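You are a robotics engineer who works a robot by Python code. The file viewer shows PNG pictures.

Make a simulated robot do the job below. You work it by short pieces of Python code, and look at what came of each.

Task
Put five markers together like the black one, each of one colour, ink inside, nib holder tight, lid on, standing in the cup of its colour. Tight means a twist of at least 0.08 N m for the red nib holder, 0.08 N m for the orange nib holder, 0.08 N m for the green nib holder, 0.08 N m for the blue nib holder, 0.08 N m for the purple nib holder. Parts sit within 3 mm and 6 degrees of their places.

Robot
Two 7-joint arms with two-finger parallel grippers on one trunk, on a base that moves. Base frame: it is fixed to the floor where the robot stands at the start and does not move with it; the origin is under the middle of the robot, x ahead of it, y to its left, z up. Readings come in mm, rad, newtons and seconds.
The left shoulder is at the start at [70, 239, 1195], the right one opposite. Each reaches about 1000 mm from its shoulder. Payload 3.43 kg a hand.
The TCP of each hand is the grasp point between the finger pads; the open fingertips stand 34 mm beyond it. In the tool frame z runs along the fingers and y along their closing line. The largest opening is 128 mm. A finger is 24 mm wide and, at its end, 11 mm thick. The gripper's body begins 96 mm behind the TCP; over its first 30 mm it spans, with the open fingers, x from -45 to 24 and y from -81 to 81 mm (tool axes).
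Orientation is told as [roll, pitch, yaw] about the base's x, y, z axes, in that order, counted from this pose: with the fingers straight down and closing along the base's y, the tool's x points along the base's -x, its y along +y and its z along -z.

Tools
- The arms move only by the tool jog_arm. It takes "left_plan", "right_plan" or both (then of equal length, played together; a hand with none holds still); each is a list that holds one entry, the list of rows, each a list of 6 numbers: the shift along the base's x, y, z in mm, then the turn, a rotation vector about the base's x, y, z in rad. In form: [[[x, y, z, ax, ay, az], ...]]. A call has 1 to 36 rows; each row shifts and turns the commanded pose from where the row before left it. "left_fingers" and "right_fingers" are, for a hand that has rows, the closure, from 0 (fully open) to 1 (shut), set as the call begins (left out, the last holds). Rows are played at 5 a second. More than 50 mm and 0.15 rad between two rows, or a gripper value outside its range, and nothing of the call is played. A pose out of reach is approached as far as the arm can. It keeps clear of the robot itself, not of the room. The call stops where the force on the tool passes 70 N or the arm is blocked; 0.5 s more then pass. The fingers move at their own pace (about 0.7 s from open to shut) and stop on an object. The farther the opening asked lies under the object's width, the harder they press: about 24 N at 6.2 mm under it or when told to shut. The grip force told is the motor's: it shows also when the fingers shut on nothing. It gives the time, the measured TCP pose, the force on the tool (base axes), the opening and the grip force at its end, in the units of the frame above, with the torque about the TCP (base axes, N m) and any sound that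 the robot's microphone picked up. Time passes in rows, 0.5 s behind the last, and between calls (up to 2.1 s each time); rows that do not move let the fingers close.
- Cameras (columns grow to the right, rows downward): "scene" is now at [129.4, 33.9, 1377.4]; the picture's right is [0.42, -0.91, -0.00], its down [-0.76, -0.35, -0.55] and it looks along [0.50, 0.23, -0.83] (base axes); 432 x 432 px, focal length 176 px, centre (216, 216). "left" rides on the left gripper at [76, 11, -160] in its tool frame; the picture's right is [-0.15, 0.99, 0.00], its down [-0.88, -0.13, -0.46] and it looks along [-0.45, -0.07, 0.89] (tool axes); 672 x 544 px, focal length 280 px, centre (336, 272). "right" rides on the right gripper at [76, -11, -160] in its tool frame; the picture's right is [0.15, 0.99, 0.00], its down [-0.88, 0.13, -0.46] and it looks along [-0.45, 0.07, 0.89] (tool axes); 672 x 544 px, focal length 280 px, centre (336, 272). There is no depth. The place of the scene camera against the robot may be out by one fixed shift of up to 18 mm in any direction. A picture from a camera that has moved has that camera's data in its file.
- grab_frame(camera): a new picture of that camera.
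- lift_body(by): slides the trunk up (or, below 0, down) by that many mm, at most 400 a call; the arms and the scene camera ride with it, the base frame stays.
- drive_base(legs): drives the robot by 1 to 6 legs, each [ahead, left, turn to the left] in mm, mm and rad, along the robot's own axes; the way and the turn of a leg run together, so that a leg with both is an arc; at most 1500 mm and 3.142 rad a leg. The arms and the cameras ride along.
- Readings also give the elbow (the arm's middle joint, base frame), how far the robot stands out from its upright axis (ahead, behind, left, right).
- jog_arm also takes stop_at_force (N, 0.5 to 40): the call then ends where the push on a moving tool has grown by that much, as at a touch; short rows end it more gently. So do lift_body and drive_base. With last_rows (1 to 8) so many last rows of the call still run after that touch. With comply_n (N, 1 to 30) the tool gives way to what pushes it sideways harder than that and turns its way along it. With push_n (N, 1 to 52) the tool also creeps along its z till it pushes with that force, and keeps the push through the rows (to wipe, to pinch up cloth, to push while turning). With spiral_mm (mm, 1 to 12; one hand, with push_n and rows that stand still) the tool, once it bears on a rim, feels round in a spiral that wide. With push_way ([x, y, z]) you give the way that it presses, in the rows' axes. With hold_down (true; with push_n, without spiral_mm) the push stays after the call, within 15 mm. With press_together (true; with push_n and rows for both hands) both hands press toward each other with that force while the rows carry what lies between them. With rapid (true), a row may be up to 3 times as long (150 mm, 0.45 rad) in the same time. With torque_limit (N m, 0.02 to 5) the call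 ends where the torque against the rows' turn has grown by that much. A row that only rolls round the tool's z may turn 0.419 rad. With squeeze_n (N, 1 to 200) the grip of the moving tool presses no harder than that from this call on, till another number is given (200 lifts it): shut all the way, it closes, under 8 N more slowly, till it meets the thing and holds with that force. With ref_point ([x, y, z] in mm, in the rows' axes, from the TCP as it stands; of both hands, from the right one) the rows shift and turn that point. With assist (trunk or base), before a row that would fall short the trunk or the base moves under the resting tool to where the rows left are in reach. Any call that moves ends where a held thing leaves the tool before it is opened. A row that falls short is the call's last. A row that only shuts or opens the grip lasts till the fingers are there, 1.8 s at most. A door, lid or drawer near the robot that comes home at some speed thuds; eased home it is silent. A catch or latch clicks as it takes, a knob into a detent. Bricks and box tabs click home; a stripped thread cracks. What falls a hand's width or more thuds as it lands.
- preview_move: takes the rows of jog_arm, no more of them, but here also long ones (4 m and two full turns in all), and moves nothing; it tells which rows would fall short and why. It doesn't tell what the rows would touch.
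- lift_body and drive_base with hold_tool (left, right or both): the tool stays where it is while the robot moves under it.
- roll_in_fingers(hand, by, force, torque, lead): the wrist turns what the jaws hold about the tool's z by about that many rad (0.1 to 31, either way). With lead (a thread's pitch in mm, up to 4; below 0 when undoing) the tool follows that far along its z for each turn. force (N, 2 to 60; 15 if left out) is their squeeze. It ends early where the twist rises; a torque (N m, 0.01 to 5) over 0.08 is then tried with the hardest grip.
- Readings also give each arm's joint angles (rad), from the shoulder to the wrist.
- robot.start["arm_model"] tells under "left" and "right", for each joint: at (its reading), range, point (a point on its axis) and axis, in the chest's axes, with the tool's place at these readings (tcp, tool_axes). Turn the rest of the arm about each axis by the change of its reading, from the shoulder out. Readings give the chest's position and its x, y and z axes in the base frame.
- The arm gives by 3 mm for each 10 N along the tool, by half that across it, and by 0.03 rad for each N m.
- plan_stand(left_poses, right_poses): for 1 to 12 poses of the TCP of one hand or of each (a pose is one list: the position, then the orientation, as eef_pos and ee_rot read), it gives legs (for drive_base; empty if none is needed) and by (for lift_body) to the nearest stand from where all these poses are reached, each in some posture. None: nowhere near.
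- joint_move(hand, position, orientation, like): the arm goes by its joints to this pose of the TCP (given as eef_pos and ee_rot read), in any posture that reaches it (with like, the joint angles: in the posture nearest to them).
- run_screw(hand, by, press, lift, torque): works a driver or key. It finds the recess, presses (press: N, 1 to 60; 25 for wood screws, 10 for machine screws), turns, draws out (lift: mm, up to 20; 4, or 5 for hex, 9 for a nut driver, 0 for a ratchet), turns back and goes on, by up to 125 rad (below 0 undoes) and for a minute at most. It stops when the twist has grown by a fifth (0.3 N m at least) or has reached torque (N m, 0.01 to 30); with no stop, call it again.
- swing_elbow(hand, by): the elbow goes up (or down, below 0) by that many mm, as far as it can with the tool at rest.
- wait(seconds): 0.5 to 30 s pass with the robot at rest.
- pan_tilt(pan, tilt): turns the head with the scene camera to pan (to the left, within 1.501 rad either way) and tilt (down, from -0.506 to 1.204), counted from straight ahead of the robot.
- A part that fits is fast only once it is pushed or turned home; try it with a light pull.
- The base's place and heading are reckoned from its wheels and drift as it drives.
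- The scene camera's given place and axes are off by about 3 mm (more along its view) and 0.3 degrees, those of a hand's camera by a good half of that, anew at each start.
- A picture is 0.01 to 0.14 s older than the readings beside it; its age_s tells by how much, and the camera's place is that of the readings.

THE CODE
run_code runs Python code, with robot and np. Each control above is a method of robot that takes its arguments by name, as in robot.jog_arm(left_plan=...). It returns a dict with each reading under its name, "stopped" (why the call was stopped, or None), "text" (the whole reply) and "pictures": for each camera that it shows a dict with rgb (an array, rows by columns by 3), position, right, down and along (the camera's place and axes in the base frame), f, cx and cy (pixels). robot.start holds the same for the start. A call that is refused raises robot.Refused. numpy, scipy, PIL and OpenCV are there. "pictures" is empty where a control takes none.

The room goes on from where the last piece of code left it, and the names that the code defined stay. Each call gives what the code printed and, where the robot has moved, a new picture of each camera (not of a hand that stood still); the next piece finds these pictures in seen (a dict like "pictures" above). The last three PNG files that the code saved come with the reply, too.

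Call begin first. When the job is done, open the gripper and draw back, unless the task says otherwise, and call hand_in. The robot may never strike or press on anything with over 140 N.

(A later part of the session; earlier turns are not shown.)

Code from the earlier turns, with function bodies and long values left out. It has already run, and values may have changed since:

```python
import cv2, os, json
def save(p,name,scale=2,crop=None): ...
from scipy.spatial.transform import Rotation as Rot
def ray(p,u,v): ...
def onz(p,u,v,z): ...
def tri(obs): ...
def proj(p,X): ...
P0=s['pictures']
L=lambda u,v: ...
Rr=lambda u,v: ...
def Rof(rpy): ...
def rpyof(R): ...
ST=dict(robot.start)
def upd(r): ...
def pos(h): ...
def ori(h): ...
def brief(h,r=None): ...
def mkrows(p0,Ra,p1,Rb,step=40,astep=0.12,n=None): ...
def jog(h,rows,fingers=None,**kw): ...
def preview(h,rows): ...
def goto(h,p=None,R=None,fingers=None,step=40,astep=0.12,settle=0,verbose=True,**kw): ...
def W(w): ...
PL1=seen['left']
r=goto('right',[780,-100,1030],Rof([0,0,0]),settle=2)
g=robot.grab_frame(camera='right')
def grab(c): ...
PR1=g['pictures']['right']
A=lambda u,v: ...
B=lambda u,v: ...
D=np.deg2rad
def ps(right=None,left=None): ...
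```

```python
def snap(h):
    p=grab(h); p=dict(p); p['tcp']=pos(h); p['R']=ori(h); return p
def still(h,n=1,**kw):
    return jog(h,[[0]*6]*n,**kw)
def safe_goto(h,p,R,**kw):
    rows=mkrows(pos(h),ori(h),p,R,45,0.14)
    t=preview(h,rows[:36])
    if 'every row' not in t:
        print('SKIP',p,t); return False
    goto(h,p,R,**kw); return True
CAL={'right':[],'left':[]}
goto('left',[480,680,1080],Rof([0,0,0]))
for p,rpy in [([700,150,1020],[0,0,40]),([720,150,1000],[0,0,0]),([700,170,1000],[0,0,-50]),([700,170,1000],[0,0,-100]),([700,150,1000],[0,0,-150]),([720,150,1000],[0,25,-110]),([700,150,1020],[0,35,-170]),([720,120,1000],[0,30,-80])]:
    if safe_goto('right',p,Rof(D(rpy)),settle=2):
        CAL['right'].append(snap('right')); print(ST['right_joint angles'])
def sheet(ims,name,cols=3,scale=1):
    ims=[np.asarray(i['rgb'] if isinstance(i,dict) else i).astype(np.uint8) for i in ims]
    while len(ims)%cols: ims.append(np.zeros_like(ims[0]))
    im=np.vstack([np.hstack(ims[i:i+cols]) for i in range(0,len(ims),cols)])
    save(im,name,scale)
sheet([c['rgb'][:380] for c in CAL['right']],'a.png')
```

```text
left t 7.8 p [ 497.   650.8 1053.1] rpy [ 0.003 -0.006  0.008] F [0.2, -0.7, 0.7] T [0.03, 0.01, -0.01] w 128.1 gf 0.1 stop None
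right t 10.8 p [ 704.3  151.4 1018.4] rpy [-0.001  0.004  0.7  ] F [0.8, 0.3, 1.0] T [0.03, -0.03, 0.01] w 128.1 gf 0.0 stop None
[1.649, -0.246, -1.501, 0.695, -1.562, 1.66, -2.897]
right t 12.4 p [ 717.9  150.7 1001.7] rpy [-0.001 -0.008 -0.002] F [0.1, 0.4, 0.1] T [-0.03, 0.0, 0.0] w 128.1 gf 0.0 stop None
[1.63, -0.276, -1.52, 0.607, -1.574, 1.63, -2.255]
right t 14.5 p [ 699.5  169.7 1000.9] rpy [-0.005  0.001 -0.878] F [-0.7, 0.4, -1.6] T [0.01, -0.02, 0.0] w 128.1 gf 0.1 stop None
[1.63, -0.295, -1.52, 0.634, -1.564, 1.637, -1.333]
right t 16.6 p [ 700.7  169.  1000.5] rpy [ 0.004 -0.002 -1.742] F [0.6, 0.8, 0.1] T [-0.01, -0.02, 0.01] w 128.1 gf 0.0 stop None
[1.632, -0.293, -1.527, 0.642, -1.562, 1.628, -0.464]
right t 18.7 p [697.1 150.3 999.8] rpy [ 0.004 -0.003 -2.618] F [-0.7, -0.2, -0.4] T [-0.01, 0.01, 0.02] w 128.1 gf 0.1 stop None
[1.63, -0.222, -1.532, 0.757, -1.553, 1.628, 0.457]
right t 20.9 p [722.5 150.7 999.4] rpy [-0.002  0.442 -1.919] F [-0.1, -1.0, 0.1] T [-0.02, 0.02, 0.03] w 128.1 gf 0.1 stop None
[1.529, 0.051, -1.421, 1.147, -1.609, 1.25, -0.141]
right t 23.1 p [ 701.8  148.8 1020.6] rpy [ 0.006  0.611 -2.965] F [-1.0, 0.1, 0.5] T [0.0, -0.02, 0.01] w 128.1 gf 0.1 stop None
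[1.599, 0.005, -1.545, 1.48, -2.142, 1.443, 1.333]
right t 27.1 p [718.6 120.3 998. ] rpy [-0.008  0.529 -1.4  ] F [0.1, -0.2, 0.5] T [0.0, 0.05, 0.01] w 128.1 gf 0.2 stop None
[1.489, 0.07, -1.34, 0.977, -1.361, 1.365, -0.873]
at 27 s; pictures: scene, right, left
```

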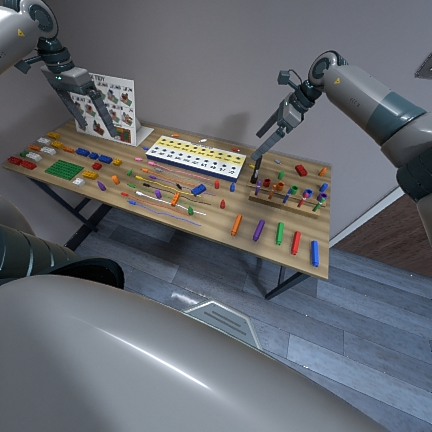

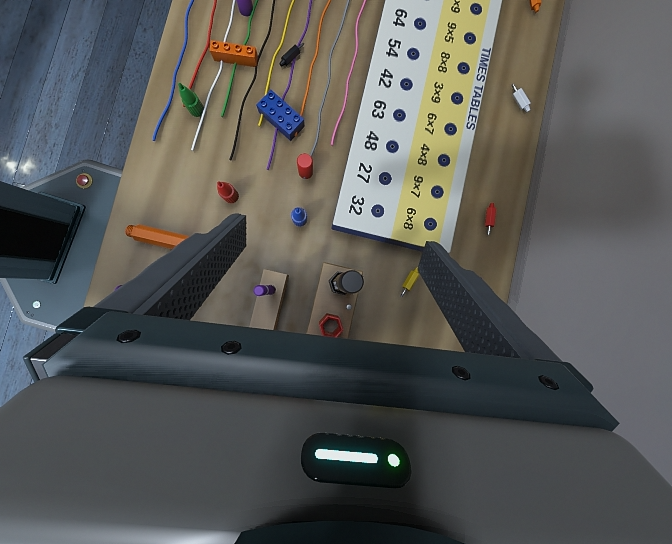

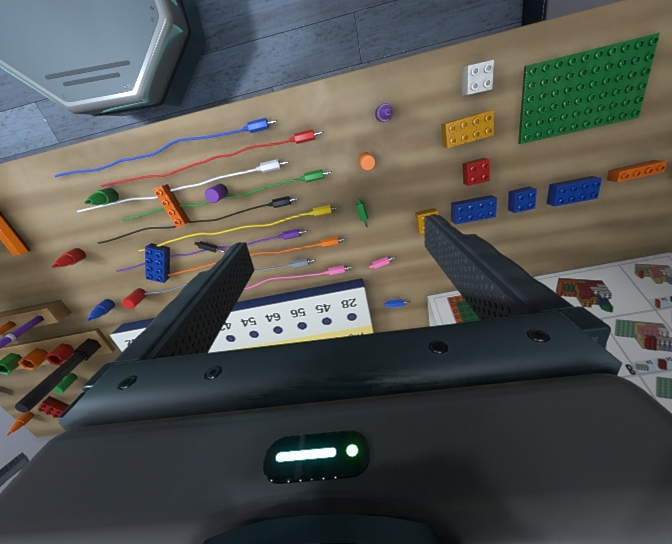

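View /workdir/runs/start0/a.png

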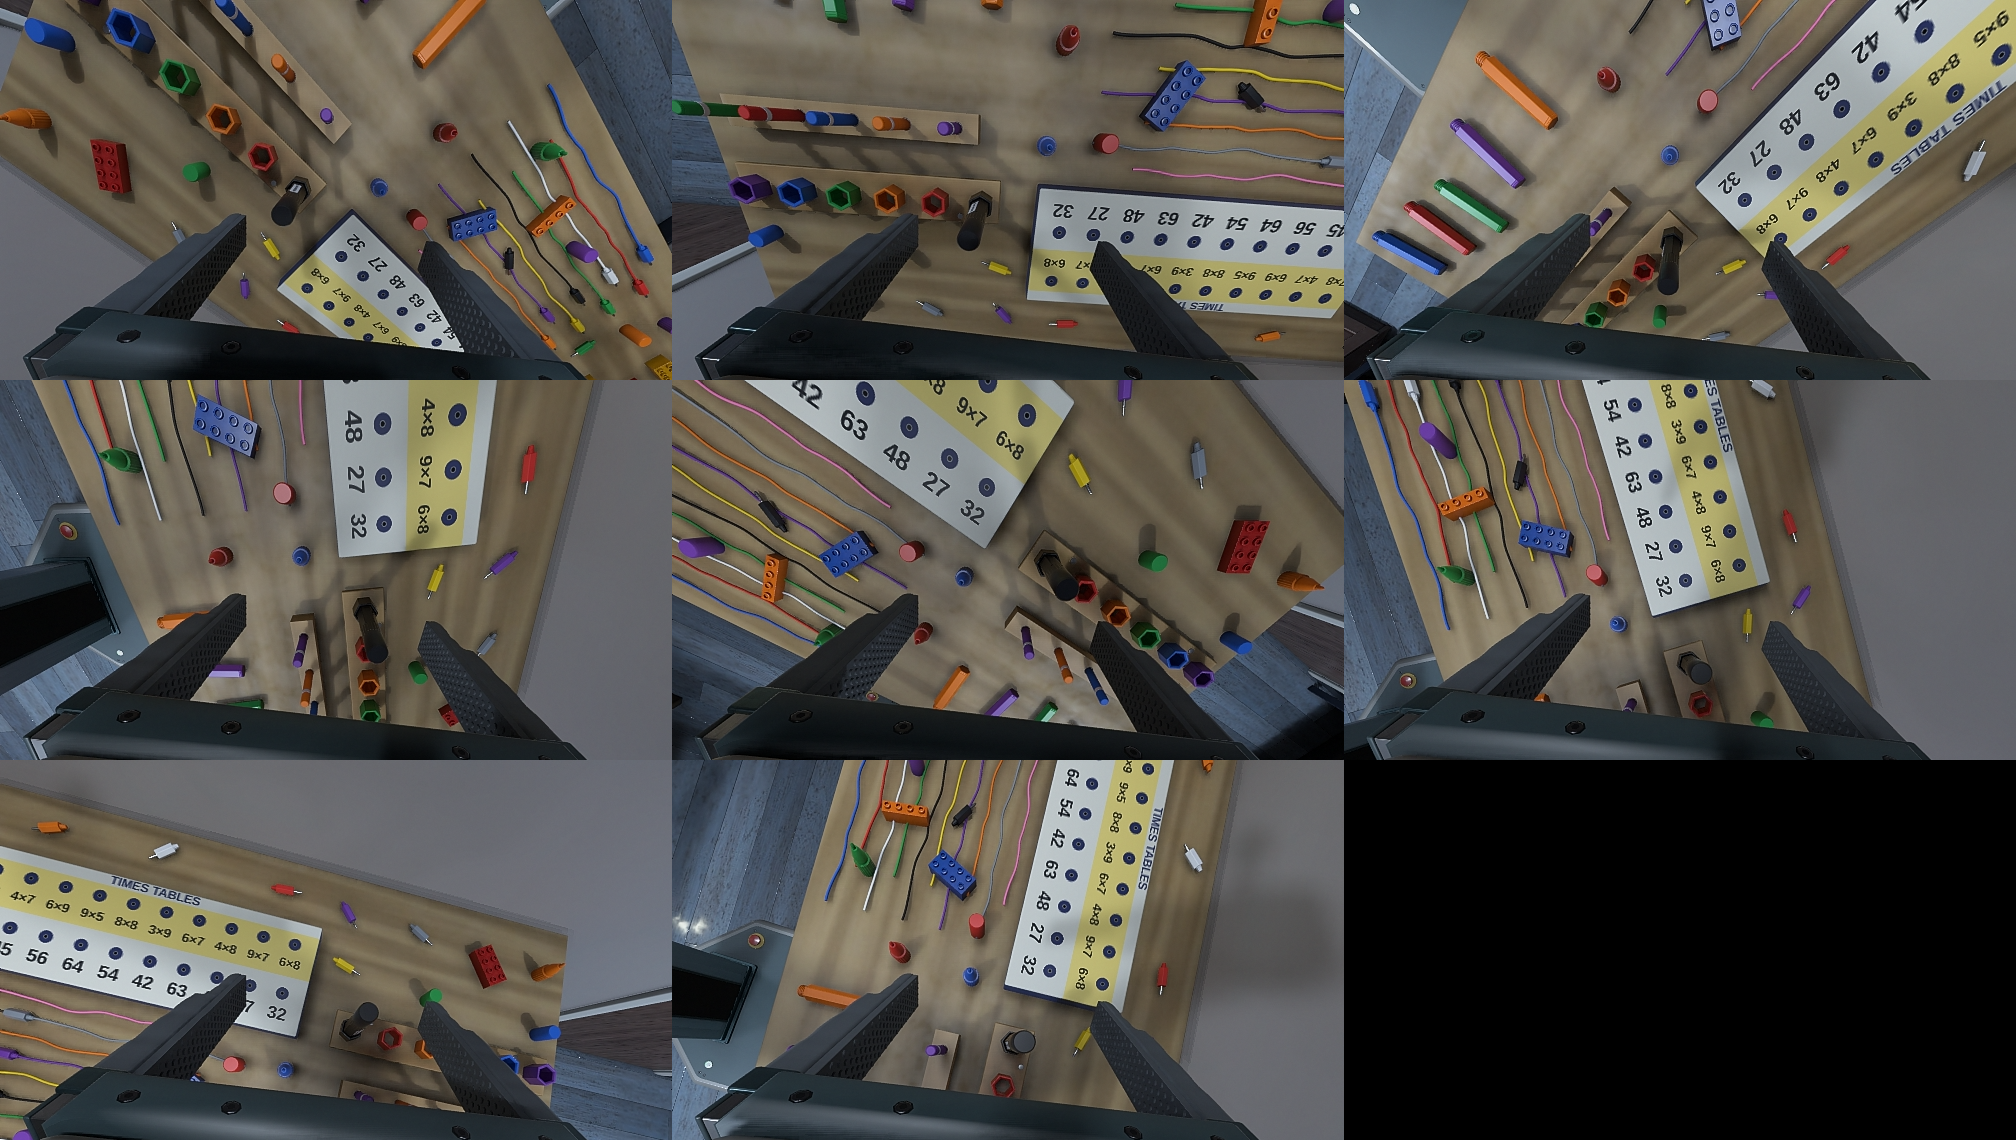

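```python
from scipy.optimize import least_squares
from scipy import ndimage as ndi
d1=tri([A(1435,855),L(888,573),(CAL['right'][7],377,210)]);d2=tri([A(1218,1039),L(907,670),(CAL['right'][7],430,224)]);d3=tri([L(1550,430),B(931,791)])
print(d1,d2,d3)
def plane_img(p,c,ex,ey,half,res):
    n=int(2*half/res)+1
    g=np.linspace(-half,half,n)
    X=np.asarray(c)[None,None]+g[None,:,None]*np.asarray(ex)+g[:,None,None]*np.asarray(ey)
    uv=proj(p,X).astype(np.float32)
    return cv2.remap(np.asarray(p['rgb']).astype(np.uint8),uv[...,0]-0.5,uv[...,1]-0.5,cv2.INTER_CUBIC),g
u=(d3[0]-d1[0])/9; v=d2[0]-d1[0]
DOT=np.array([d1[0]+i*u+j*v for j in range(2) for i in range(10)])
def finddot(p,X):
    uv=proj(p,X)
    if not(12<uv[0]<660 and 12<uv[1]<320): return None
    im,g=plane_img(p,X,[1,0,0],[0,1,0],14,0.25)
    gray=im[...,:2].mean(2)
    bg=np.percentile(gray,85); fg=np.percentile(gray,8)
    m=ndi.binary_fill_holes(gray<(bg+fg)/2)
    lab,n=ndi.label(m); 
    l=lab[len(g)//2,len(g)//2]
    if l==0: return None
    m=lab==l
    if m[0].any() or m[-1].any() or m[:,0].any() or m[:,-1].any(): return None
    yy,xx=np.nonzero(m); ev=np.linalg.eigvalsh(np.cov(xx,yy))
    if ev[1]/ev[0]>1.25: return None
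    Y=X+np.array([g[0]+xx.mean()*0.25,g[0]+yy.mean()*0.25,0])
    return proj(p,Y),2*np.sqrt(m.sum()/np.pi)*0.25
def camcorr(p,d):
    Rc=np.stack([p['right'],p['down'],p['along']],1)
    q=dict(p); q['position']=np.array(p['position'])+Rc@d[:3]
    Rn=Rc@Rot.from_rotvec(d[3:6]).as_matrix()
    q['right'],q['down'],q['along']=Rn.T
    if len(d)>6: q['f']=p['f']*(1+d[6])
    return q
def calib(views,fitf=False):
    obs=[]
    for i,p in enumerate(views):
        for j,X in enumerate(DOT):
            o=finddot(p,X)
            if o is not None: obs.append((i,j,o[0],o[1]))
    print(len(obs),np.median([o[3] for o in obs]))
    def res(x):
        d=x[:6]; 
        c,u,v=x[6:9],x[9:12],x[12:15]
        vs=[camcorr(p,d) for p in views]
        return np.r_[np.concatenate([proj(vs[i],c+(j%10)*u+(j//10)*v)-uv for i,j,uv,_ in obs]),d[:3]/3*0.5,d[3:]/0.005*0.5]
    x0=np.r_[np.zeros(6),DOT[0],DOT[1]-DOT[0],DOT[10]-DOT[0]]
    print('rms0',np.sqrt(np.mean(res(x0)**2)))
    sol=least_squares(res,x0,x_scale=np.r_[1,1,1,.003,.003,.003,np.ones(9)],loss='soft_l1')
    rr=sol.fun[:-6].reshape(-1,2)
    print('rms',np.sqrt(np.mean(rr**2)),sol.x)
    for i in range(len(views)):
        k=[n for n,o in enumerate(obs) if o[0]==i]
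        if k: print(i,len(k),rr[k].mean(0),rr[k].std(0))
    return sol.x
xr=calib(CAL['right']+[PR1,P0['right']])
```

```text
(array([745.902, 220.917, 844.236]), [4.410938942284862, 6.463578015009872, 8.12311496705106]) (array([831.791, 231.392, 799.251]), [1.0440388122511164, 2.0237546277434446, 2.994104581944656]) (array([725.434, 647.704, 795.495]), [1.853821709495359, 1.8538217094956322])
25 18.133232266417803
rms0 2.6211461578136293
rms 1.5309589754054285 [  1.398   2.308   4.319   0.003  -0.003  -0.002 747.16  218.02  844.739  -1.944  47.554  -6.248  86.348  13.864 -45.862]
0 2 [ 0.294 -1.034] [0.035 0.585]
1 3 [0.195 0.034] [0.343 0.507]
2 4 [1.025 1.103] [1.986 1.602]
3 5 [-1.623  0.51 ] [1.925 2.17 ]
4 1 [ 0.104 -0.328] [0. 0.]
5 2 [0.353 0.47 ] [0.085 0.375]
6 4 [ 0.006 -0.2  ] [0.311 0.341]
7 1 [0.019 0.126] [0. 0.]
8 3 [ 0.034 -0.14 ] [2.316 1.003]
at 27 s; pictures: none, as the robot has not moved
```

```python
d1=tri([L(888,573),(CAL['right'][7],377,210)]);d2=tri([L(907,670),(CAL['right'][7],430,224)])
print(d1,d2)
u=(d3[0]-d1[0])/9; v=d2[0]-d1[0]
DOT=np.array([d1[0]+i*u+j*v for j in range(2) for i in range(10)])
xr=calib(CAL['right']+[PR1,P0['right']])
DOT=np.array([xr[6:9]+i*xr[9:12]+j*xr[12:15] for j in range(2) for i in range(10)])
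xr=calib(CAL['right']+[PR1,P0['right']])
```

```text
(array([754.039, 225.486, 807.659]), [2.1664919899374686, 2.166491989937405]) (array([829.378, 230.523, 805.913]), [2.230110264874753, 2.2301102648748543])
77 17.87466218581431
rms0 1.8553062201444686
rms 0.3405570118292038 [  0.026   1.96    1.872   0.001  -0.001   0.01  759.451 226.67  797.242  -2.961  47.138  -0.069  75.94    4.719  -0.045]
0 6 [ 0.055 -0.532] [0.123 0.048]
1 16 [0.187 0.047] [0.158 0.079]
2 12 [0.192 0.579] [0.147 0.168]
3 6 [-0.476 -0.583] [0.087 0.206]
5 12 [ 0.112 -0.061] [0.207 0.138]
6 11 [ 0.096 -0.119] [0.11  0.217]
7 13 [-0.395  0.103] [0.132 0.109]
8 1 [-0.17  -1.331] [0. 0.]
78 18.154065583406563
rms0 1.7514405883889963
rms 0.3444305115019819 [  0.194   1.274   1.42   -0.001  -0.      0.004 759.156 226.982 796.991  -3.258  46.893   0.166  75.869   5.268  -0.13 ]
0 6 [ 0.216 -0.635] [0.05  0.025]
1 8 [0.402 0.184] [0.098 0.14 ]
2 5 [0.325 1.06 ] [0.02  0.071]
3 6 [-0.137 -0.204] [0.052 0.054]
4 5 [-0.537  0.035] [0.155 0.141]
5 12 [0.175 0.023] [0.135 0.135]
6 16 [ 0.066 -0.254] [0.086 0.157]
7 14 [-0.383  0.243] [0.071 0.09 ]
8 6 [ 0.032 -0.187] [0.094 0.04 ]
at 27 s; pictures: none, as the robot has not moved
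```

```python
def finddot(p,X):
    uv=proj(p,X)
    if not(10<uv[0]<662 and 10<uv[1]<335): return None
    Y=np.array(X,float)
    for it in range(2):
        im,g=plane_img(p,Y,[1,0,0],[0,1,0],17 if it==0 else 13,0.25)
        gray=im[...,:2].mean(2)
        bg=np.percentile(gray,85); fg=np.percentile(gray,8)
        m=ndi.binary_fill_holes(gray<(bg+fg)/2)
        lab,n=ndi.label(m)
        l=lab[len(g)//2,len(g)//2]
        if l==0: return None
        m=lab==l
        if m[0].any() or m[-1].any() or m[:,0].any() or m[:,-1].any(): return None
        yy,xx=np.nonzero(m); ev=np.linalg.eigvalsh(np.cov(xx,yy))
        if ev[1]/ev[0]>1.25: return None
        Y=Y+np.array([g[0]+xx.mean()*0.25,g[0]+yy.mean()*0.25,0])
    return proj(p,Y),2*np.sqrt(m.sum()/np.pi)*0.25
def calib2(views,sp=0.4,sr=0.001):
    obs=[]
    for i,p in enumerate(views):
        for j,X in enumerate(DOT):
            o=finddot(p,X)
            if o is not None: obs.append((i,j,o[0],o[1]))
    print(len(obs),np.median([o[3] for o in obs]))
    nv=len(views)
    def res(x):
        d=x[:6]; c=x[6:9]; a=x[9]; u=x[10]*np.array([-np.sin(a),np.cos(a),0]); v=x[11]*np.array([np.cos(a),np.sin(a),0])
        e=x[12:].reshape(nv,6)
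        vs=[camcorr(p,d+e[i]) for i,p in enumerate(views)]
        return np.r_[np.concatenate([proj(vs[i],c+(j%10)*u+(j//10)*v)-uv for i,j,uv,_ in obs])/0.1,d[:3]/1.5,d[3:]/0.003,(e/np.r_[[sp]*3,[sr]*3]).ravel()]
    x0=np.r_[np.zeros(6),DOT[0],0.07,47,76,np.zeros(6*nv)]
    sol=least_squares(res,x0,x_scale='jac')
    rr=sol.fun[:2*len(obs)]*0.1
    cov=np.linalg.inv(sol.jac.T@sol.jac)
    print('rms',np.sqrt(np.mean(rr**2)),'d',sol.x[:3],sol.x[3:6]*1000,'sd',np.sqrt(np.diag(cov))[:3],np.sqrt(np.diag(cov))[3:6]*1000,'board',sol.x[6:12])
    print(sol.x[12:].reshape(nv,6)*[1,1,1,1000,1000,1000])
    return sol.x
xr=calib2(CAL['right']+[PR1,P0['right']])
for p in CAL['right']:
    Rc=np.stack([p['right'],p['down'],p['along']],1)
    print(p['R'].T@(p['position']-p['tcp']),(p['R'].T@Rc)[:,2],p['age_s'])
```

```text
99 18.144200169353994
rms 0.03272978126601059 d [0.189 1.272 1.871] [-0.697  0.503 -0.551] sd [0.22  0.297 0.767] [0.588 0.588 1.352] board [758.738 227.01  796.717   0.073  47.01   76.039]
[[ 0.086 -0.566  0.017  1.696  0.525 -0.73 ]
 [ 0.524 -0.184 -0.067  0.24  -0.233  2.551]
 [ 0.203  0.722 -0.19  -1.285  0.182  0.384]
 [-0.125 -0.02  -0.096  0.033  0.142 -0.454]
 [-0.025  0.131 -0.044 -0.043 -1.042  0.635]
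 [ 0.054  0.306 -0.154 -0.077  0.421 -1.033]
 [-0.296 -0.499  0.203  0.88   0.613 -1.487]
 [-0.282 -0.044  0.575 -1.141 -0.642 -0.736]
 [-0.125  0.244 -0.113 -0.381  0.091  0.808]
 [ 0.     0.     0.     0.     0.     0.   ]]
[  76.4     -9.697 -160.086] [-0.452  0.065  0.889] 0.021
[  76.5    -11.815 -159.905] [-0.449  0.066  0.891] 0.031
[  77.42   -12.304 -159.363] [-0.45   0.067  0.891] 0.023
[  76.805  -12.289 -159.904] [-0.45   0.066  0.89 ] 0.048
[  77.195  -11.097 -159.778] [-0.451  0.07   0.89 ] 0.04
[  76.367  -12.324 -160.098] [-0.453  0.066  0.889] 0.048
[  74.198  -11.89  -161.15 ] [-0.452  0.066  0.89 ] 0.022
[  77.421  -12.167 -160.6  ] [-0.45   0.065  0.89 ] 0.024
at 27 s; pictures: none, as the robot has not moved
```

```python
def rel(h,p):
    Rc=np.stack([p['right'],p['down'],p['along']],1)
    return ori(h).T@(p['position']-pos(h)),(ori(h).T@Rc)
def wait(t=0.5): return upd(robot.wait(seconds=t))
for i in range(2):
    wait(); brief('right'); p=grab('right'); print(p['position'],rel('right',p)); print(rel('left',grab('left')))
goto('right',[700,0,1000],Rof(D([0,0,0])))
for i in range(3):
    p=grab('right'); print(p['position'],rel('right',p)[0]); wait(); brief('right'); 
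```

```text
right t 27.6 p [718.5 120.5 998.2] rpy [-0.008  0.529 -1.4  ] F [-0.9, 0.3, -0.5] T [0.0, 0.01, 0.02] w 128.1 gf 0.1 stop None
[ 710.   104.6 1176. ] (array([  77.451,  -12.364, -160.582]), array([[ 0.145, -0.881, -0.45 ],
       [ 0.989,  0.129,  0.066],
       [-0.   , -0.455,  0.89 ]]))
(array([  77.28 ,    9.907, -161.425]), array([[-0.149, -0.881, -0.449],
       [ 0.989, -0.133, -0.067],
       [-0.   , -0.454,  0.891]]))
right t 28.1 p [718.5 120.4 998.2] rpy [-0.008  0.529 -1.4  ] F [-0.2, 0.0, -0.3] T [-0.03, -0.01, -0.03] w 128.1 gf 0.1 stop None
[ 710.   104.5 1176. ] (array([  77.451,  -12.364, -160.582]), array([[ 0.145, -0.881, -0.45 ],
       [ 0.989,  0.129,  0.066],
       [-0.   , -0.455,  0.89 ]]))
(array([  77.38 ,    9.908, -161.426]), array([[-0.149, -0.881, -0.449],
       [ 0.989, -0.133, -0.067],
       [-0.001, -0.454,  0.891]]))
right t 31.3 p [701.6  -1.8 998.9] rpy [-0.001 -0.003 -0.001] F [-0.3, -0.6, -0.1] T [-0.01, -0.02, -0.01] w 128.1 gf 0.1 stop None
[ 624.4  -12.3 1159.4] [  76.708  -10.738 -160.72 ]
right t 31.8 p [701.6  -2.1 999. ] rpy [-0.001 -0.001 -0.001] F [0.6, -0.8, -0.2] T [0.02, 0.0, 0.02] w 128.1 gf 0.0 stop None
[ 624.5  -12.6 1159.5] [  76.929  -10.738 -160.566]
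right t 32.3 p [701.8  -1.5 999. ] rpy [ 0.    -0.002  0.007] F [0.4, 1.2, 0.3] T [0.0, 0.0, 0.01] w 128.1 gf 0.0 stop None
[ 624.  -12. 1160.] [  77.549   -9.955 -161.155]
right t 32.8 p [701.8  -1.4 999.1] rpy [ 0.    -0.002  0.007] F [-0.5, 0.4, -0.1] T [-0.02, -0.04, 0.0] w 128.1 gf 0.1 stop None
at 33 s; pictures: scene, right
```

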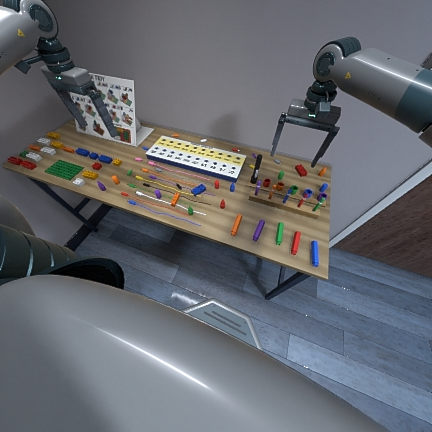

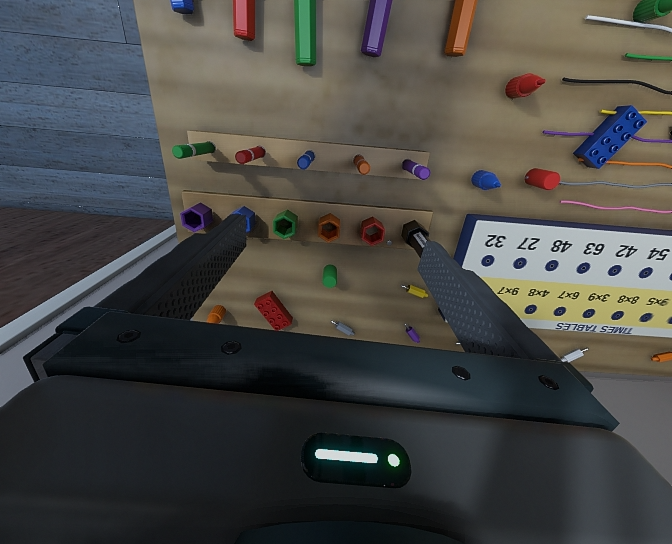

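```python
DC={'right':xr[:6].copy(),'left':np.zeros(6)}
def mount(sign):
    az=sign*np.arctan2(11.35,76.2); pt=np.arcsin(0.4548)
    rad=np.array([np.cos(az),np.sin(az),0]); z=np.array([0,0,1.])
    right=np.cross(z,rad); along=-np.sin(pt)*rad+np.cos(pt)*z; down=np.cross(along,right)
    return np.stack([right,down,along],1),np.array([76.4,sign*11.4,-160.1])
MT={'right':mount(-1),'left':mount(1)}
print(MT)
RELS={'right':[],'left':[]}
def snap(h):
    p=dict(grab(h)); RELS[h].append(rel(h,p))
    Rc=np.stack([p['right'],p['down'],p['along']],1)
    Rt=Rc@MT[h][0].T; U,_,Vt=np.linalg.svd(Rt); Rt=U@Vt
    t=p['position']-Rt@MT[h][1]
    q=camcorr(p,DC[h]); q['tcp']=(t+pos(h))/2; q['R']=Rt; q['tcp_cam']=t; q['tcp_read']=pos(h); q['h']=h
    return q
V=[]
for p,rpy in [([770,-130,900],[0,0,4]),([755,-20,880],[0,0,4])]:
    goto('right',[p[0],p[1],950],Rof(D(rpy)),verbose=False)
    goto('right',p,Rof(D(rpy)),settle=2); V.append(snap('right')); print(V[-1]['tcp_cam'],V[-1]['tcp_read'])
goto('right',[755,-20,960],verbose=False)
VB=[]
for p,rpy in [([530,-130,950],[0,0,0]),([540,-130,860],[0,0,0]),([540,30,860],[0,0,0])]:
    goto('right',p,Rof(D(rpy)),settle=2); VB.append(snap('right')); print(VB[-1]['tcp_cam'],VB[-1]['tcp_read'])
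def top(p,c,half,res=0.2):
    # image with +x up, +y left
    return plane_img(p,c,[0,-1,0],[-1,0,0],half,res)[0]
CUP={'purple':[758.8,-183.5],'blue':[753.8,-123.6],'green':[749.6,-64.2],'orange':[745.1,-4.5],'red':[740.6,55.5]}
sheet([top(V[0],[*CUP[c],800],25,0.1) for c in ['green','blue','purple']]+[top(V[1],[*CUP[c],800],25,0.1) for c in ['red','orange','green']],'a.png')
```

```text
{'right': (array([[ 0.147, -0.881, -0.45 ],
       [ 0.989,  0.131,  0.067],
       [-0.   , -0.455,  0.891]]), array([  76.4,  -11.4, -160.1])), 'left': (array([[-0.147, -0.881, -0.45 ],
       [ 0.989, -0.131, -0.067],
       [ 0.   , -0.455,  0.891]]), array([  76.4,   11.4, -160.1]))}
right t 35.0 p [ 770.7 -131.1  899.6] rpy [ 0.001 -0.004  0.066] F [-0.4, -0.6, -0.3] T [0.04, 0.0, 0.02] w 128.1 gf 0.2 stop None
[ 770.579 -130.172  899.774] [ 770.7 -131.1  899.6]
right t 38.8 p [754.1 -23.8 879.4] rpy [-0.003 -0.003  0.071] F [0.6, -0.6, -0.2] T [0.04, -0.03, 0.05] w 128.1 gf 0.0 stop None
[754.087 -23.222 878.205] [754.1 -23.8 879.4]
right t 42.2 p [ 530.7 -131.1  950.2] rpy [0.003 0.002 0.002] F [-0.6, -0.4, -0.1] T [0.03, 0.01, -0.02] w 128.1 gf 0.1 stop None
[ 532.13  -129.548  951.25 ] [ 530.7 -131.1  950.2]
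right t 43.6 p [ 541.3 -129.8  861.2] rpy [ 0.002  0.003 -0.007] F [-0.6, -0.7, 0.4] T [0.04, 0.02, 0.01] w 128.1 gf 0.0 stop None
[ 540.593 -129.021  861.667] [ 541.3 -129.8  861.2]
right t 45.3 p [541.6  31.1 857.6] rpy [-0.001  0.     0.   ] F [0.1, 0.5, 0.4] T [-0.03, 0.0, 0.01] w 128.1 gf 0.2 stop None
[540.493  31.694 857.642] [541.6  31.1 857.6]
at 45 s; pictures: scene, right, a.png
```

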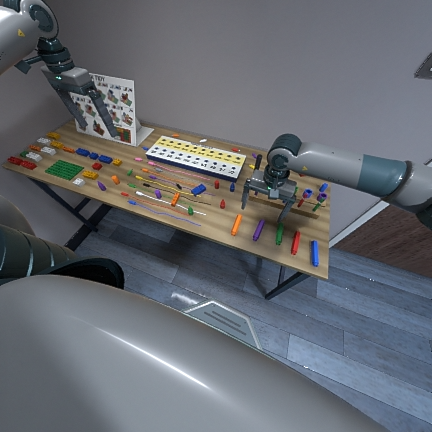

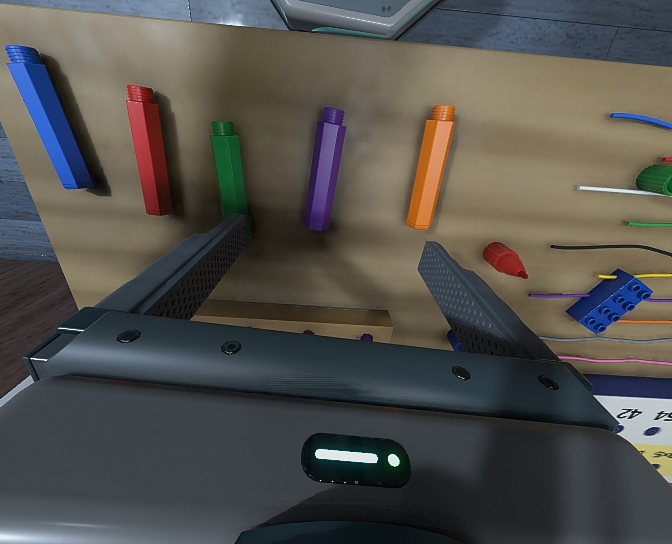

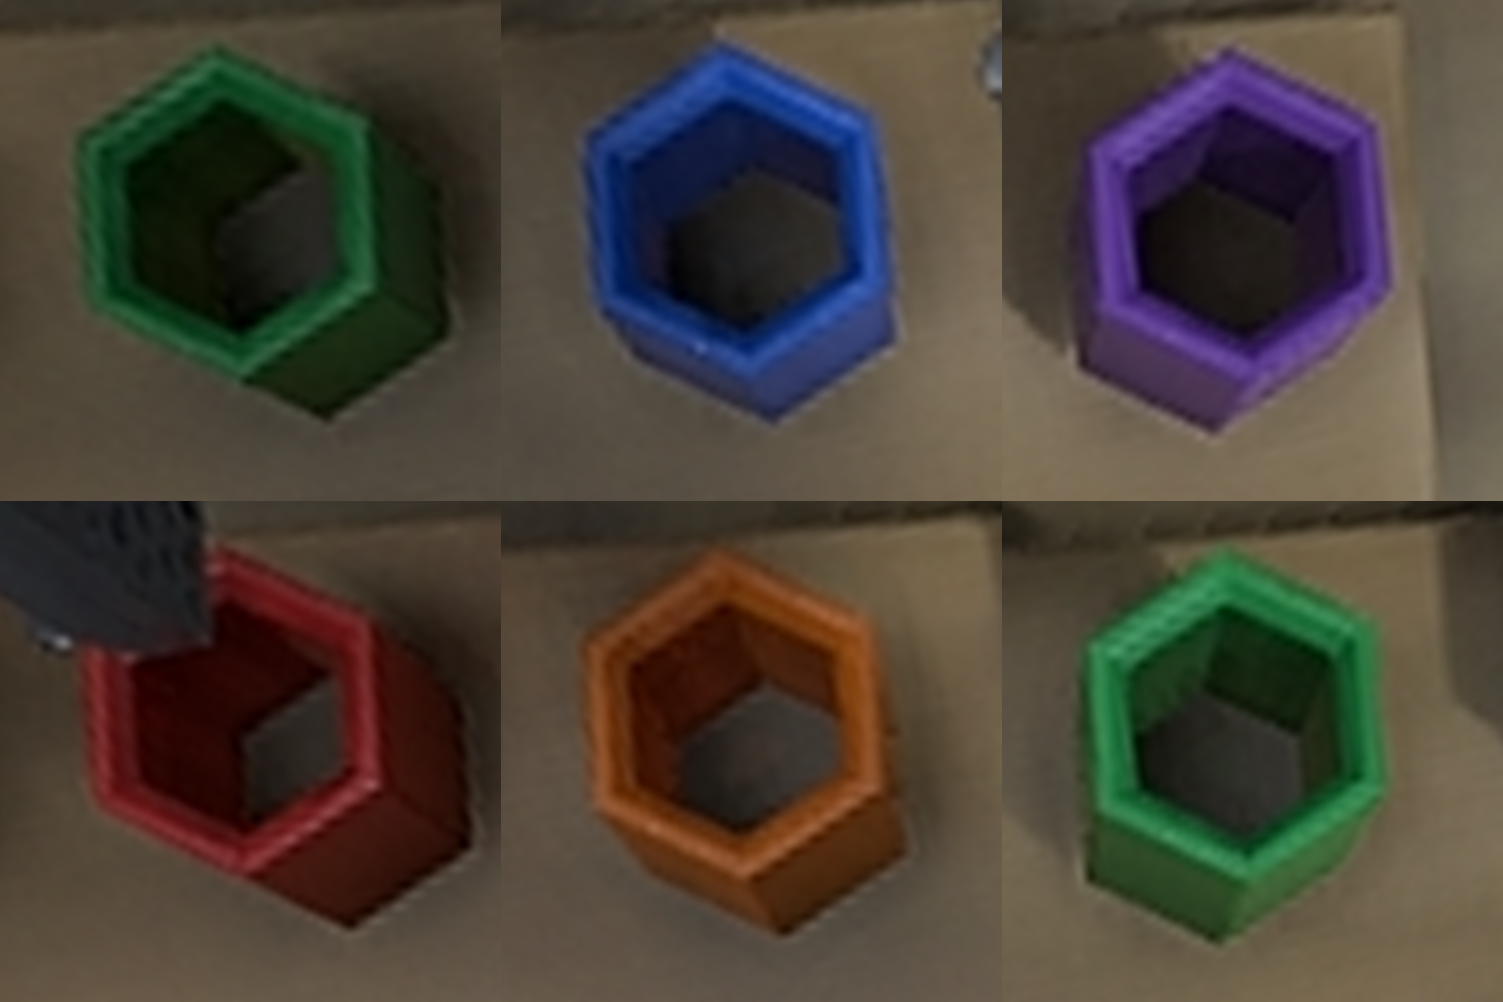

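View /workdir/runs/start0/a.png

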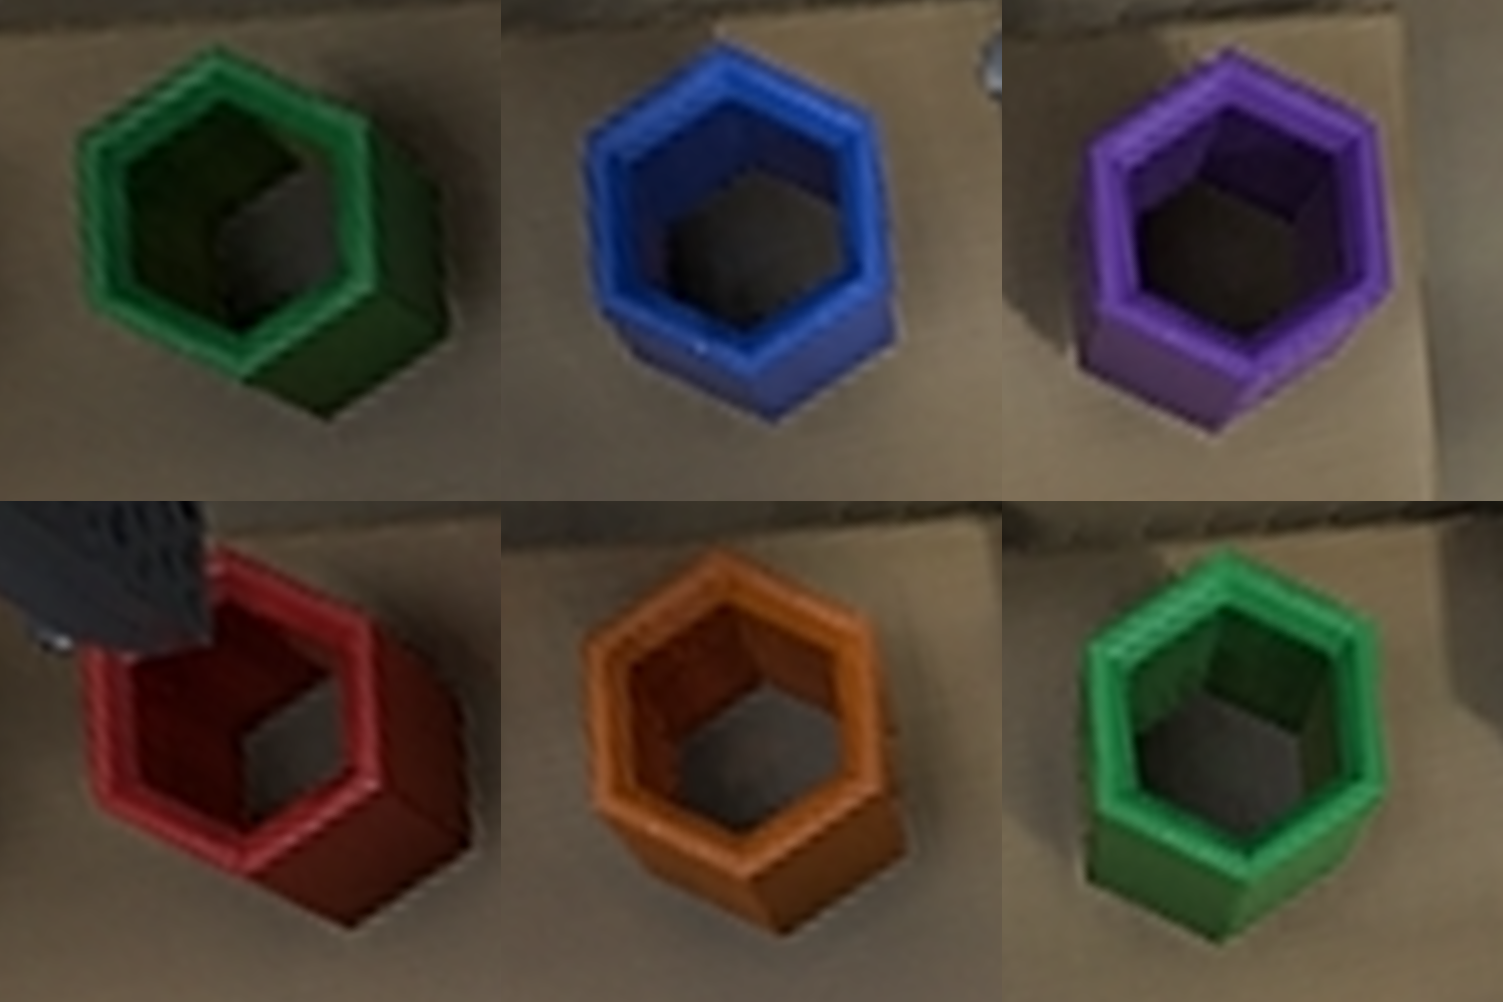

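```python
from scipy.spatial import ConvexHull
HUE={'red':0,'orange':26,'green':135,'blue':222,'purple':272}
def iscol(rgb,c):
    rgb=np.asarray(rgb,np.float32).reshape(-1,1,3)/255
    hsv=cv2.cvtColor(np.clip(rgb,0,1),cv2.COLOR_RGB2HSV)[:,0]
    if c=='black': return hsv[:,2]<0.25
    dh=np.abs((hsv[:,0]-HUE[c]+180)%360-180)
    tol={'red':12,'orange':11,'green':30,'blue':17,'purple':22}[c]
    smin={'red':0.42,'orange':0.58,'green':0.3,'blue':0.45,'purple':0.3}[c]
    return (dh<tol)&(hsv[:,1]>smin)&(hsv[:,2]>0.08)
def ring(r,z,n=48,ph=0):
    a=ph+np.arange(n)*2*np.pi/n
    return np.stack([r*np.cos(a),r*np.sin(a),np.full(n,float(z))],1)
def hexring(af,z,ph=0): return ring(af/np.sqrt(3),z,6,ph)
def rev(prof):  # list of (r,z) -> convex pieces
    return [np.vstack([ring(*prof[i]),ring(*prof[i+1])]) for i in range(len(prof)-1) if abs(prof[i][1]-prof[i+1][1])>1e-6]
def outline(p,pieces,sp=1.0):
    """samples on the outer outline: (piece, i, j, t), normal"""
    uv=[proj(p,P) for P in pieces]; hs=[ConvexHull(u) for u in uv]; out=[]
    for k,(u,h) in enumerate(zip(uv,hs)):
        vs=h.vertices; acc=0
        for a,b in zip(vs,np.roll(vs,-1)):
            e=u[b]-u[a]; l=np.linalg.norm(e)
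            if l<1e-6: continue
            n=np.array([e[1],-e[0]])/l
            while acc<l:
                t=acc/l; q=u[a]+t*e; acc+=sp
                if any((hh.equations[:,:2]@(q+0.3*n)+hh.equations[:,2]).max()<0 for kk,hh in enumerate(hs) if kk!=k): continue
                out.append((k,a,b,t,n,q))
            acc-=l
    return out
def samp(p,Q):
    if 'imf' not in p: p['imf']=np.asarray(p['rgb']).astype(np.float32)
    Q=np.asarray(Q,np.float32)
    return cv2.remap(p['imf'],Q[...,0]-0.5,Q[...,1]-0.5,cv2.INTER_LINEAR)
def edges(p,pieces,col,w=3.0,keep=None):
    o=outline(p,pieces)
    if keep is not None: o=[s for s in o if keep(pieces[s[0]][s[1]]*(1-s[3])+pieces[s[0]][s[2]]*s[3])]
    if not o: return []
    q=np.array([s[5] for s in o]); n=np.array([s[4] for s in o])
    t=np.arange(-w-2.5,w+2.51,0.25)
    prof=samp(p,q[:,None]+t[None,:,None]*n[:,None])
    isc=iscol(prof.reshape(-1,3),col).reshape(prof.shape[:2])
    res=[]
    for i,s in enumerate(o):
        if not(4<q[i,0]<668 and 4<q[i,1]<540): continue
        ks=[k for k in range(10,len(t)-10) if isc[i,k] and not isc[i,k+1] and isc[i,k-8:k].mean()>0.8 and isc[i,k+1:k+10].mean()<0.2]
        if not ks: continue
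        k=min(ks,key=lambda k:abs(t[k]))
        # refine: strongest colour step near k
        ci=prof[i,k-10:k-6].mean(0); co=prof[i,k+7:k+11].mean(0); dv=ci-co
        if np.linalg.norm(dv)<18: continue
        al=np.clip((prof[i,k-8:k+9]-co)@dv/(dv@dv),0,1)
        off=t[k-8]-0.125+al.sum()*0.25
        res.append((s[0],s[1],s[2],s[3],n[i],q[i]+off*n[i]))
    return res
def fit(views,model,x0,col,sig=None,ws=(6,3,2,1.5),keep=None,verbose=True):
    x=np.array(x0,float); x0=x.copy(); sig=np.full(len(x),10.) if sig is None else np.array(sig,float)
    for w in ws:
        pcs=model(x); E=[edges(p,pcs,col,w,keep) for p in views]
        Ea=[(np.array([e[0] for e in Ee]),np.array([e[1] for e in Ee]),np.array([e[2] for e in Ee]),np.array([e[3] for e in Ee]),np.array([e[4] for e in Ee]),np.array([e[5] for e in Ee])) if Ee else None for Ee in E]
        offs=np.cumsum([0]+[len(P) for P in pcs])
        def res(x):
            P=np.vstack(model(x)); r=[]
            for p,e in zip(views,Ea):
                if e is None: continue
                u=proj(p,P); k,a,b,t,n,q=e
                r.append((((u[offs[k]+a]*(1-t[:,None])+u[offs[k]+b]*t[:,None])-q)*n).sum(1))
            return np.r_[np.concatenate(r) if r else [],(x-x0)/sig]
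        sol=least_squares(res,x,loss='soft_l1',f_scale=0.4*max(1,w/2),x_scale='jac'); x=sol.x
    r=sol.fun[:-len(x)]
    if verbose: print(col,x,'n',[len(e) for e in E],'med',round(float(np.median(np.abs(r))),2) if len(r) else None)
    return x
def draw(p,pieces,half=None,size=400):
    o=np.array([s[5] for s in outline(p,pieces,2.0)]); c=(o.min(0)+o.max(0))/2
    if half is None: half=(o.max(0)-o.min(0)).max()/2+8
    sc=size/(2*half); g=(np.arange(size)+0.5)/sc-half
    U,Vv=np.meshgrid(c[0]+g,c[1]+g)
    im=cv2.remap(np.asarray(p['rgb']).astype(np.uint8),(U-0.5).astype(np.float32),(Vv-0.5).astype(np.float32),cv2.INTER_CUBIC)
    for q in o: cv2.circle(im,tuple(int(v) for v in (q-c+half)*sc),1,(255,255,0),-1)
    return im
def cupm(x): return [np.vstack([hexring(x[4],x[2],x[5]),hexring(x[4],x[3],x[5])])+[x[0],x[1],0]]
CV=[camcorr(p,DC['right']) for p in CAL['right']+[PR1]]
ims=[]
for c in CUP:
    x=fit(V+CV,cupm,[CUP[c][0]+2,CUP[c][1]+1,800,772,28.5,0.073],c,sig=[3,3,3,3,2,0.1])
    ims+= [draw(p,cupm(x),size=300) for p in [V[0],V[1],CV[0],CV[4]]]
sheet(ims,'a.png',4)
```

```text
purple [ 761.831 -182.473  800.711  770.06    28.375    0.068] n [117, 155, 8, 94, 0, 0, 86, 0, 69, 0, 77] med 0.44
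blue [ 757.386 -122.26   802.193  770.741   28.147    0.045] n [101, 102, 145, 101, 0, 0, 82, 0, 31, 0, 81] med 0.31
green [753.18  -62.483 801.625 769.706  27.936   0.072] n [76, 100, 96, 64, 56, 36, 45, 0, 0, 0, 80] med 0.35
orange [748.654  -2.57  801.438 770.747  28.488   0.077] n [124, 127, 95, 86, 82, 79, 77, 0, 39, 0, 83] med 0.36
red [744.075  57.284 801.893 770.807  28.063   0.085] n [136, 79, 65, 62, 80, 25, 60, 62, 73, 69, 70] med 0.38
at 45 s; pictures: a.png
```

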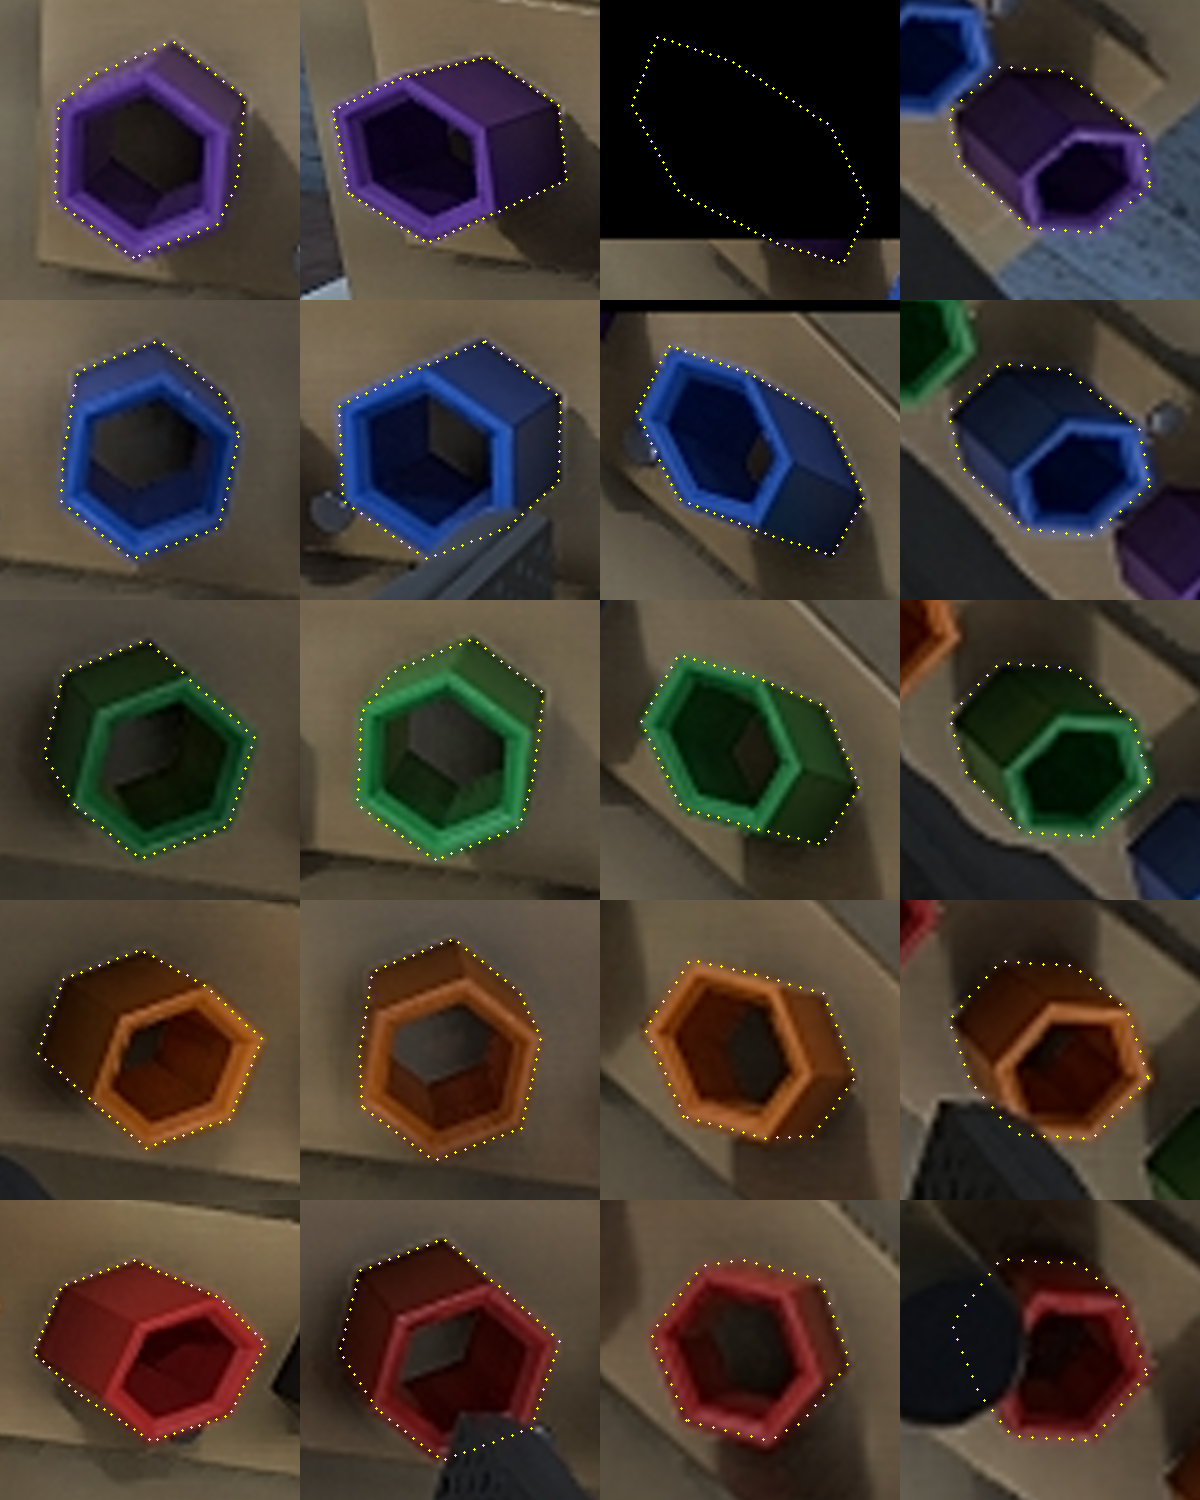

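```python
CUP={'purple':[761.8,-182.3],'blue':[757.4,-122.3],'green':[753.1,-62.5],'orange':[748.6,-2.6],'red':[744.2,57.3]}
def lyingR(yaw): # barrel z axis (to the neck) -> -x turned by yaw ; hex vertices along y
    a=-np.array([np.cos(yaw),np.sin(yaw),0]); ex=np.array([-np.sin(yaw),np.cos(yaw),0]); return np.stack([ex,np.cross(a,ex),a],1)
def barrel_pieces(af,Lh,rn,Ln): return [np.vstack([hexring(af,0),hexring(af,Lh)]),np.vstack([ring(rn,Lh),ring(rn,Lh+Ln)])]
def barm(x): return [P@lyingR(x[3]).T+x[:3] for P in barrel_pieces(*x[4:8])]
ALLR=V+VB+CV+[camcorr(P0['right'],DC['right'])]
ims=[];BAR={}
for c,(u0,v0),(u1,v1) in [('blue',(78,186),(20,48)),('red',(159,213),(139,88)),('green',(233,218),(222,122)),('purple',(316,228),(334,108)),('orange',(420,228),(444,107))]:
    a=onz(VB[2],u0,v0,774);b=onz(VB[2],u1,v1,774); yaw=np.arctan2(*(a-b)[[1,0]])
    x=fit(ALLR,barm,[*a,yaw,19,85,7.5,10],c,sig=[3,3,3,.1,2,3,2,3]); BAR[c]=x
    ims+=[draw(p,barm(x),size=400) for p in VB[1:]]
sheet(ims,'a.png',4)
def cylm(x): return [np.vstack([ring(x[4],x[2]),ring(x[4],x[3])])+[x[0],x[1],0]]
ims=[];INK={}
for c,xy in [('green',[667,-160]),('red',[663,-100]),('blue',[658.5,-40.6]),('orange',[653.7,19.4]),('purple',[648.8,79.5])]:
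    x=fit(ALLR,cylm,[xy[0]+2,xy[1]+1,868,790,5.5],c,sig=[3,3,3,3,1]); INK[c]=x
    ims+=[draw(p,cylm(x),size=300) for p in [V[0],V[1],CV[0],CV[1]]]
sheet(ims,'b.png',4)
```

```text
blue [ 541.305 -187.63   772.415    0.174   18.47    84.154    7.758    9.855] n [0, 0, 188, 304, 363, 0, 0, 167, 0, 0, 0, 0, 0, 0, 133] med 0.5
red [ 554.045 -124.16   771.188    0.02    19.775   83.94     7.797   10.204] n [0, 0, 200, 272, 287, 0, 0, 113, 0, 0, 0, 0, 0, 0, 133] med 0.31
green [550.731 -57.592 769.71    0.122  19.32   74.387   7.698   9.997] n [0, 0, 114, 156, 168, 0, 0, 96, 24, 16, 0, 0, 0, 0, 85] med 0.23
purple [546.946  14.584 771.133  -0.033  19.748  84.058   7.937   9.767] n [0, 0, 199, 284, 294, 0, 27, 127, 40, 74, 0, 0, 2, 0, 132] med 0.25
orange [533.549 107.252 770.87    0.074  19.394  84.561   7.93    9.924] n [0, 0, 208, 271, 292, 175, 23, 227, 67, 125, 21, 0, 122, 0, 131] med 0.53
green [ 669.684 -158.533  867.264  790.831    5.915] n [90, 222, 69, 0, 0, 0, 72, 0, 0, 0, 0, 0, 0, 57, 58] med 0.36
red [665.48  -98.635 867.41  789.756   5.91 ] n [111, 142, 73, 0, 0, 0, 118, 0, 0, 0, 0, 0, 0, 51, 59] med 0.37
blue [661.201 -38.961 867.666 790.323   5.871] n [158, 88, 82, 0, 0, 76, 97, 0, 31, 85, 0, 0, 0, 58, 60] med 0.28
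orange [656.773  20.819 867.403 790.541   5.86 ] n [196, 130, 92, 13, 6, 72, 76, 0, 78, 77, 0, 18, 0, 87, 0] med 0.35
purple [652.476  80.75  866.678 789.991   5.921] n [75, 186, 0, 0, 20, 45, 53, 38, 64, 60, 24, 25, 51, 74, 0] med 0.3
at 45 s; pictures: a.png, b.png
```

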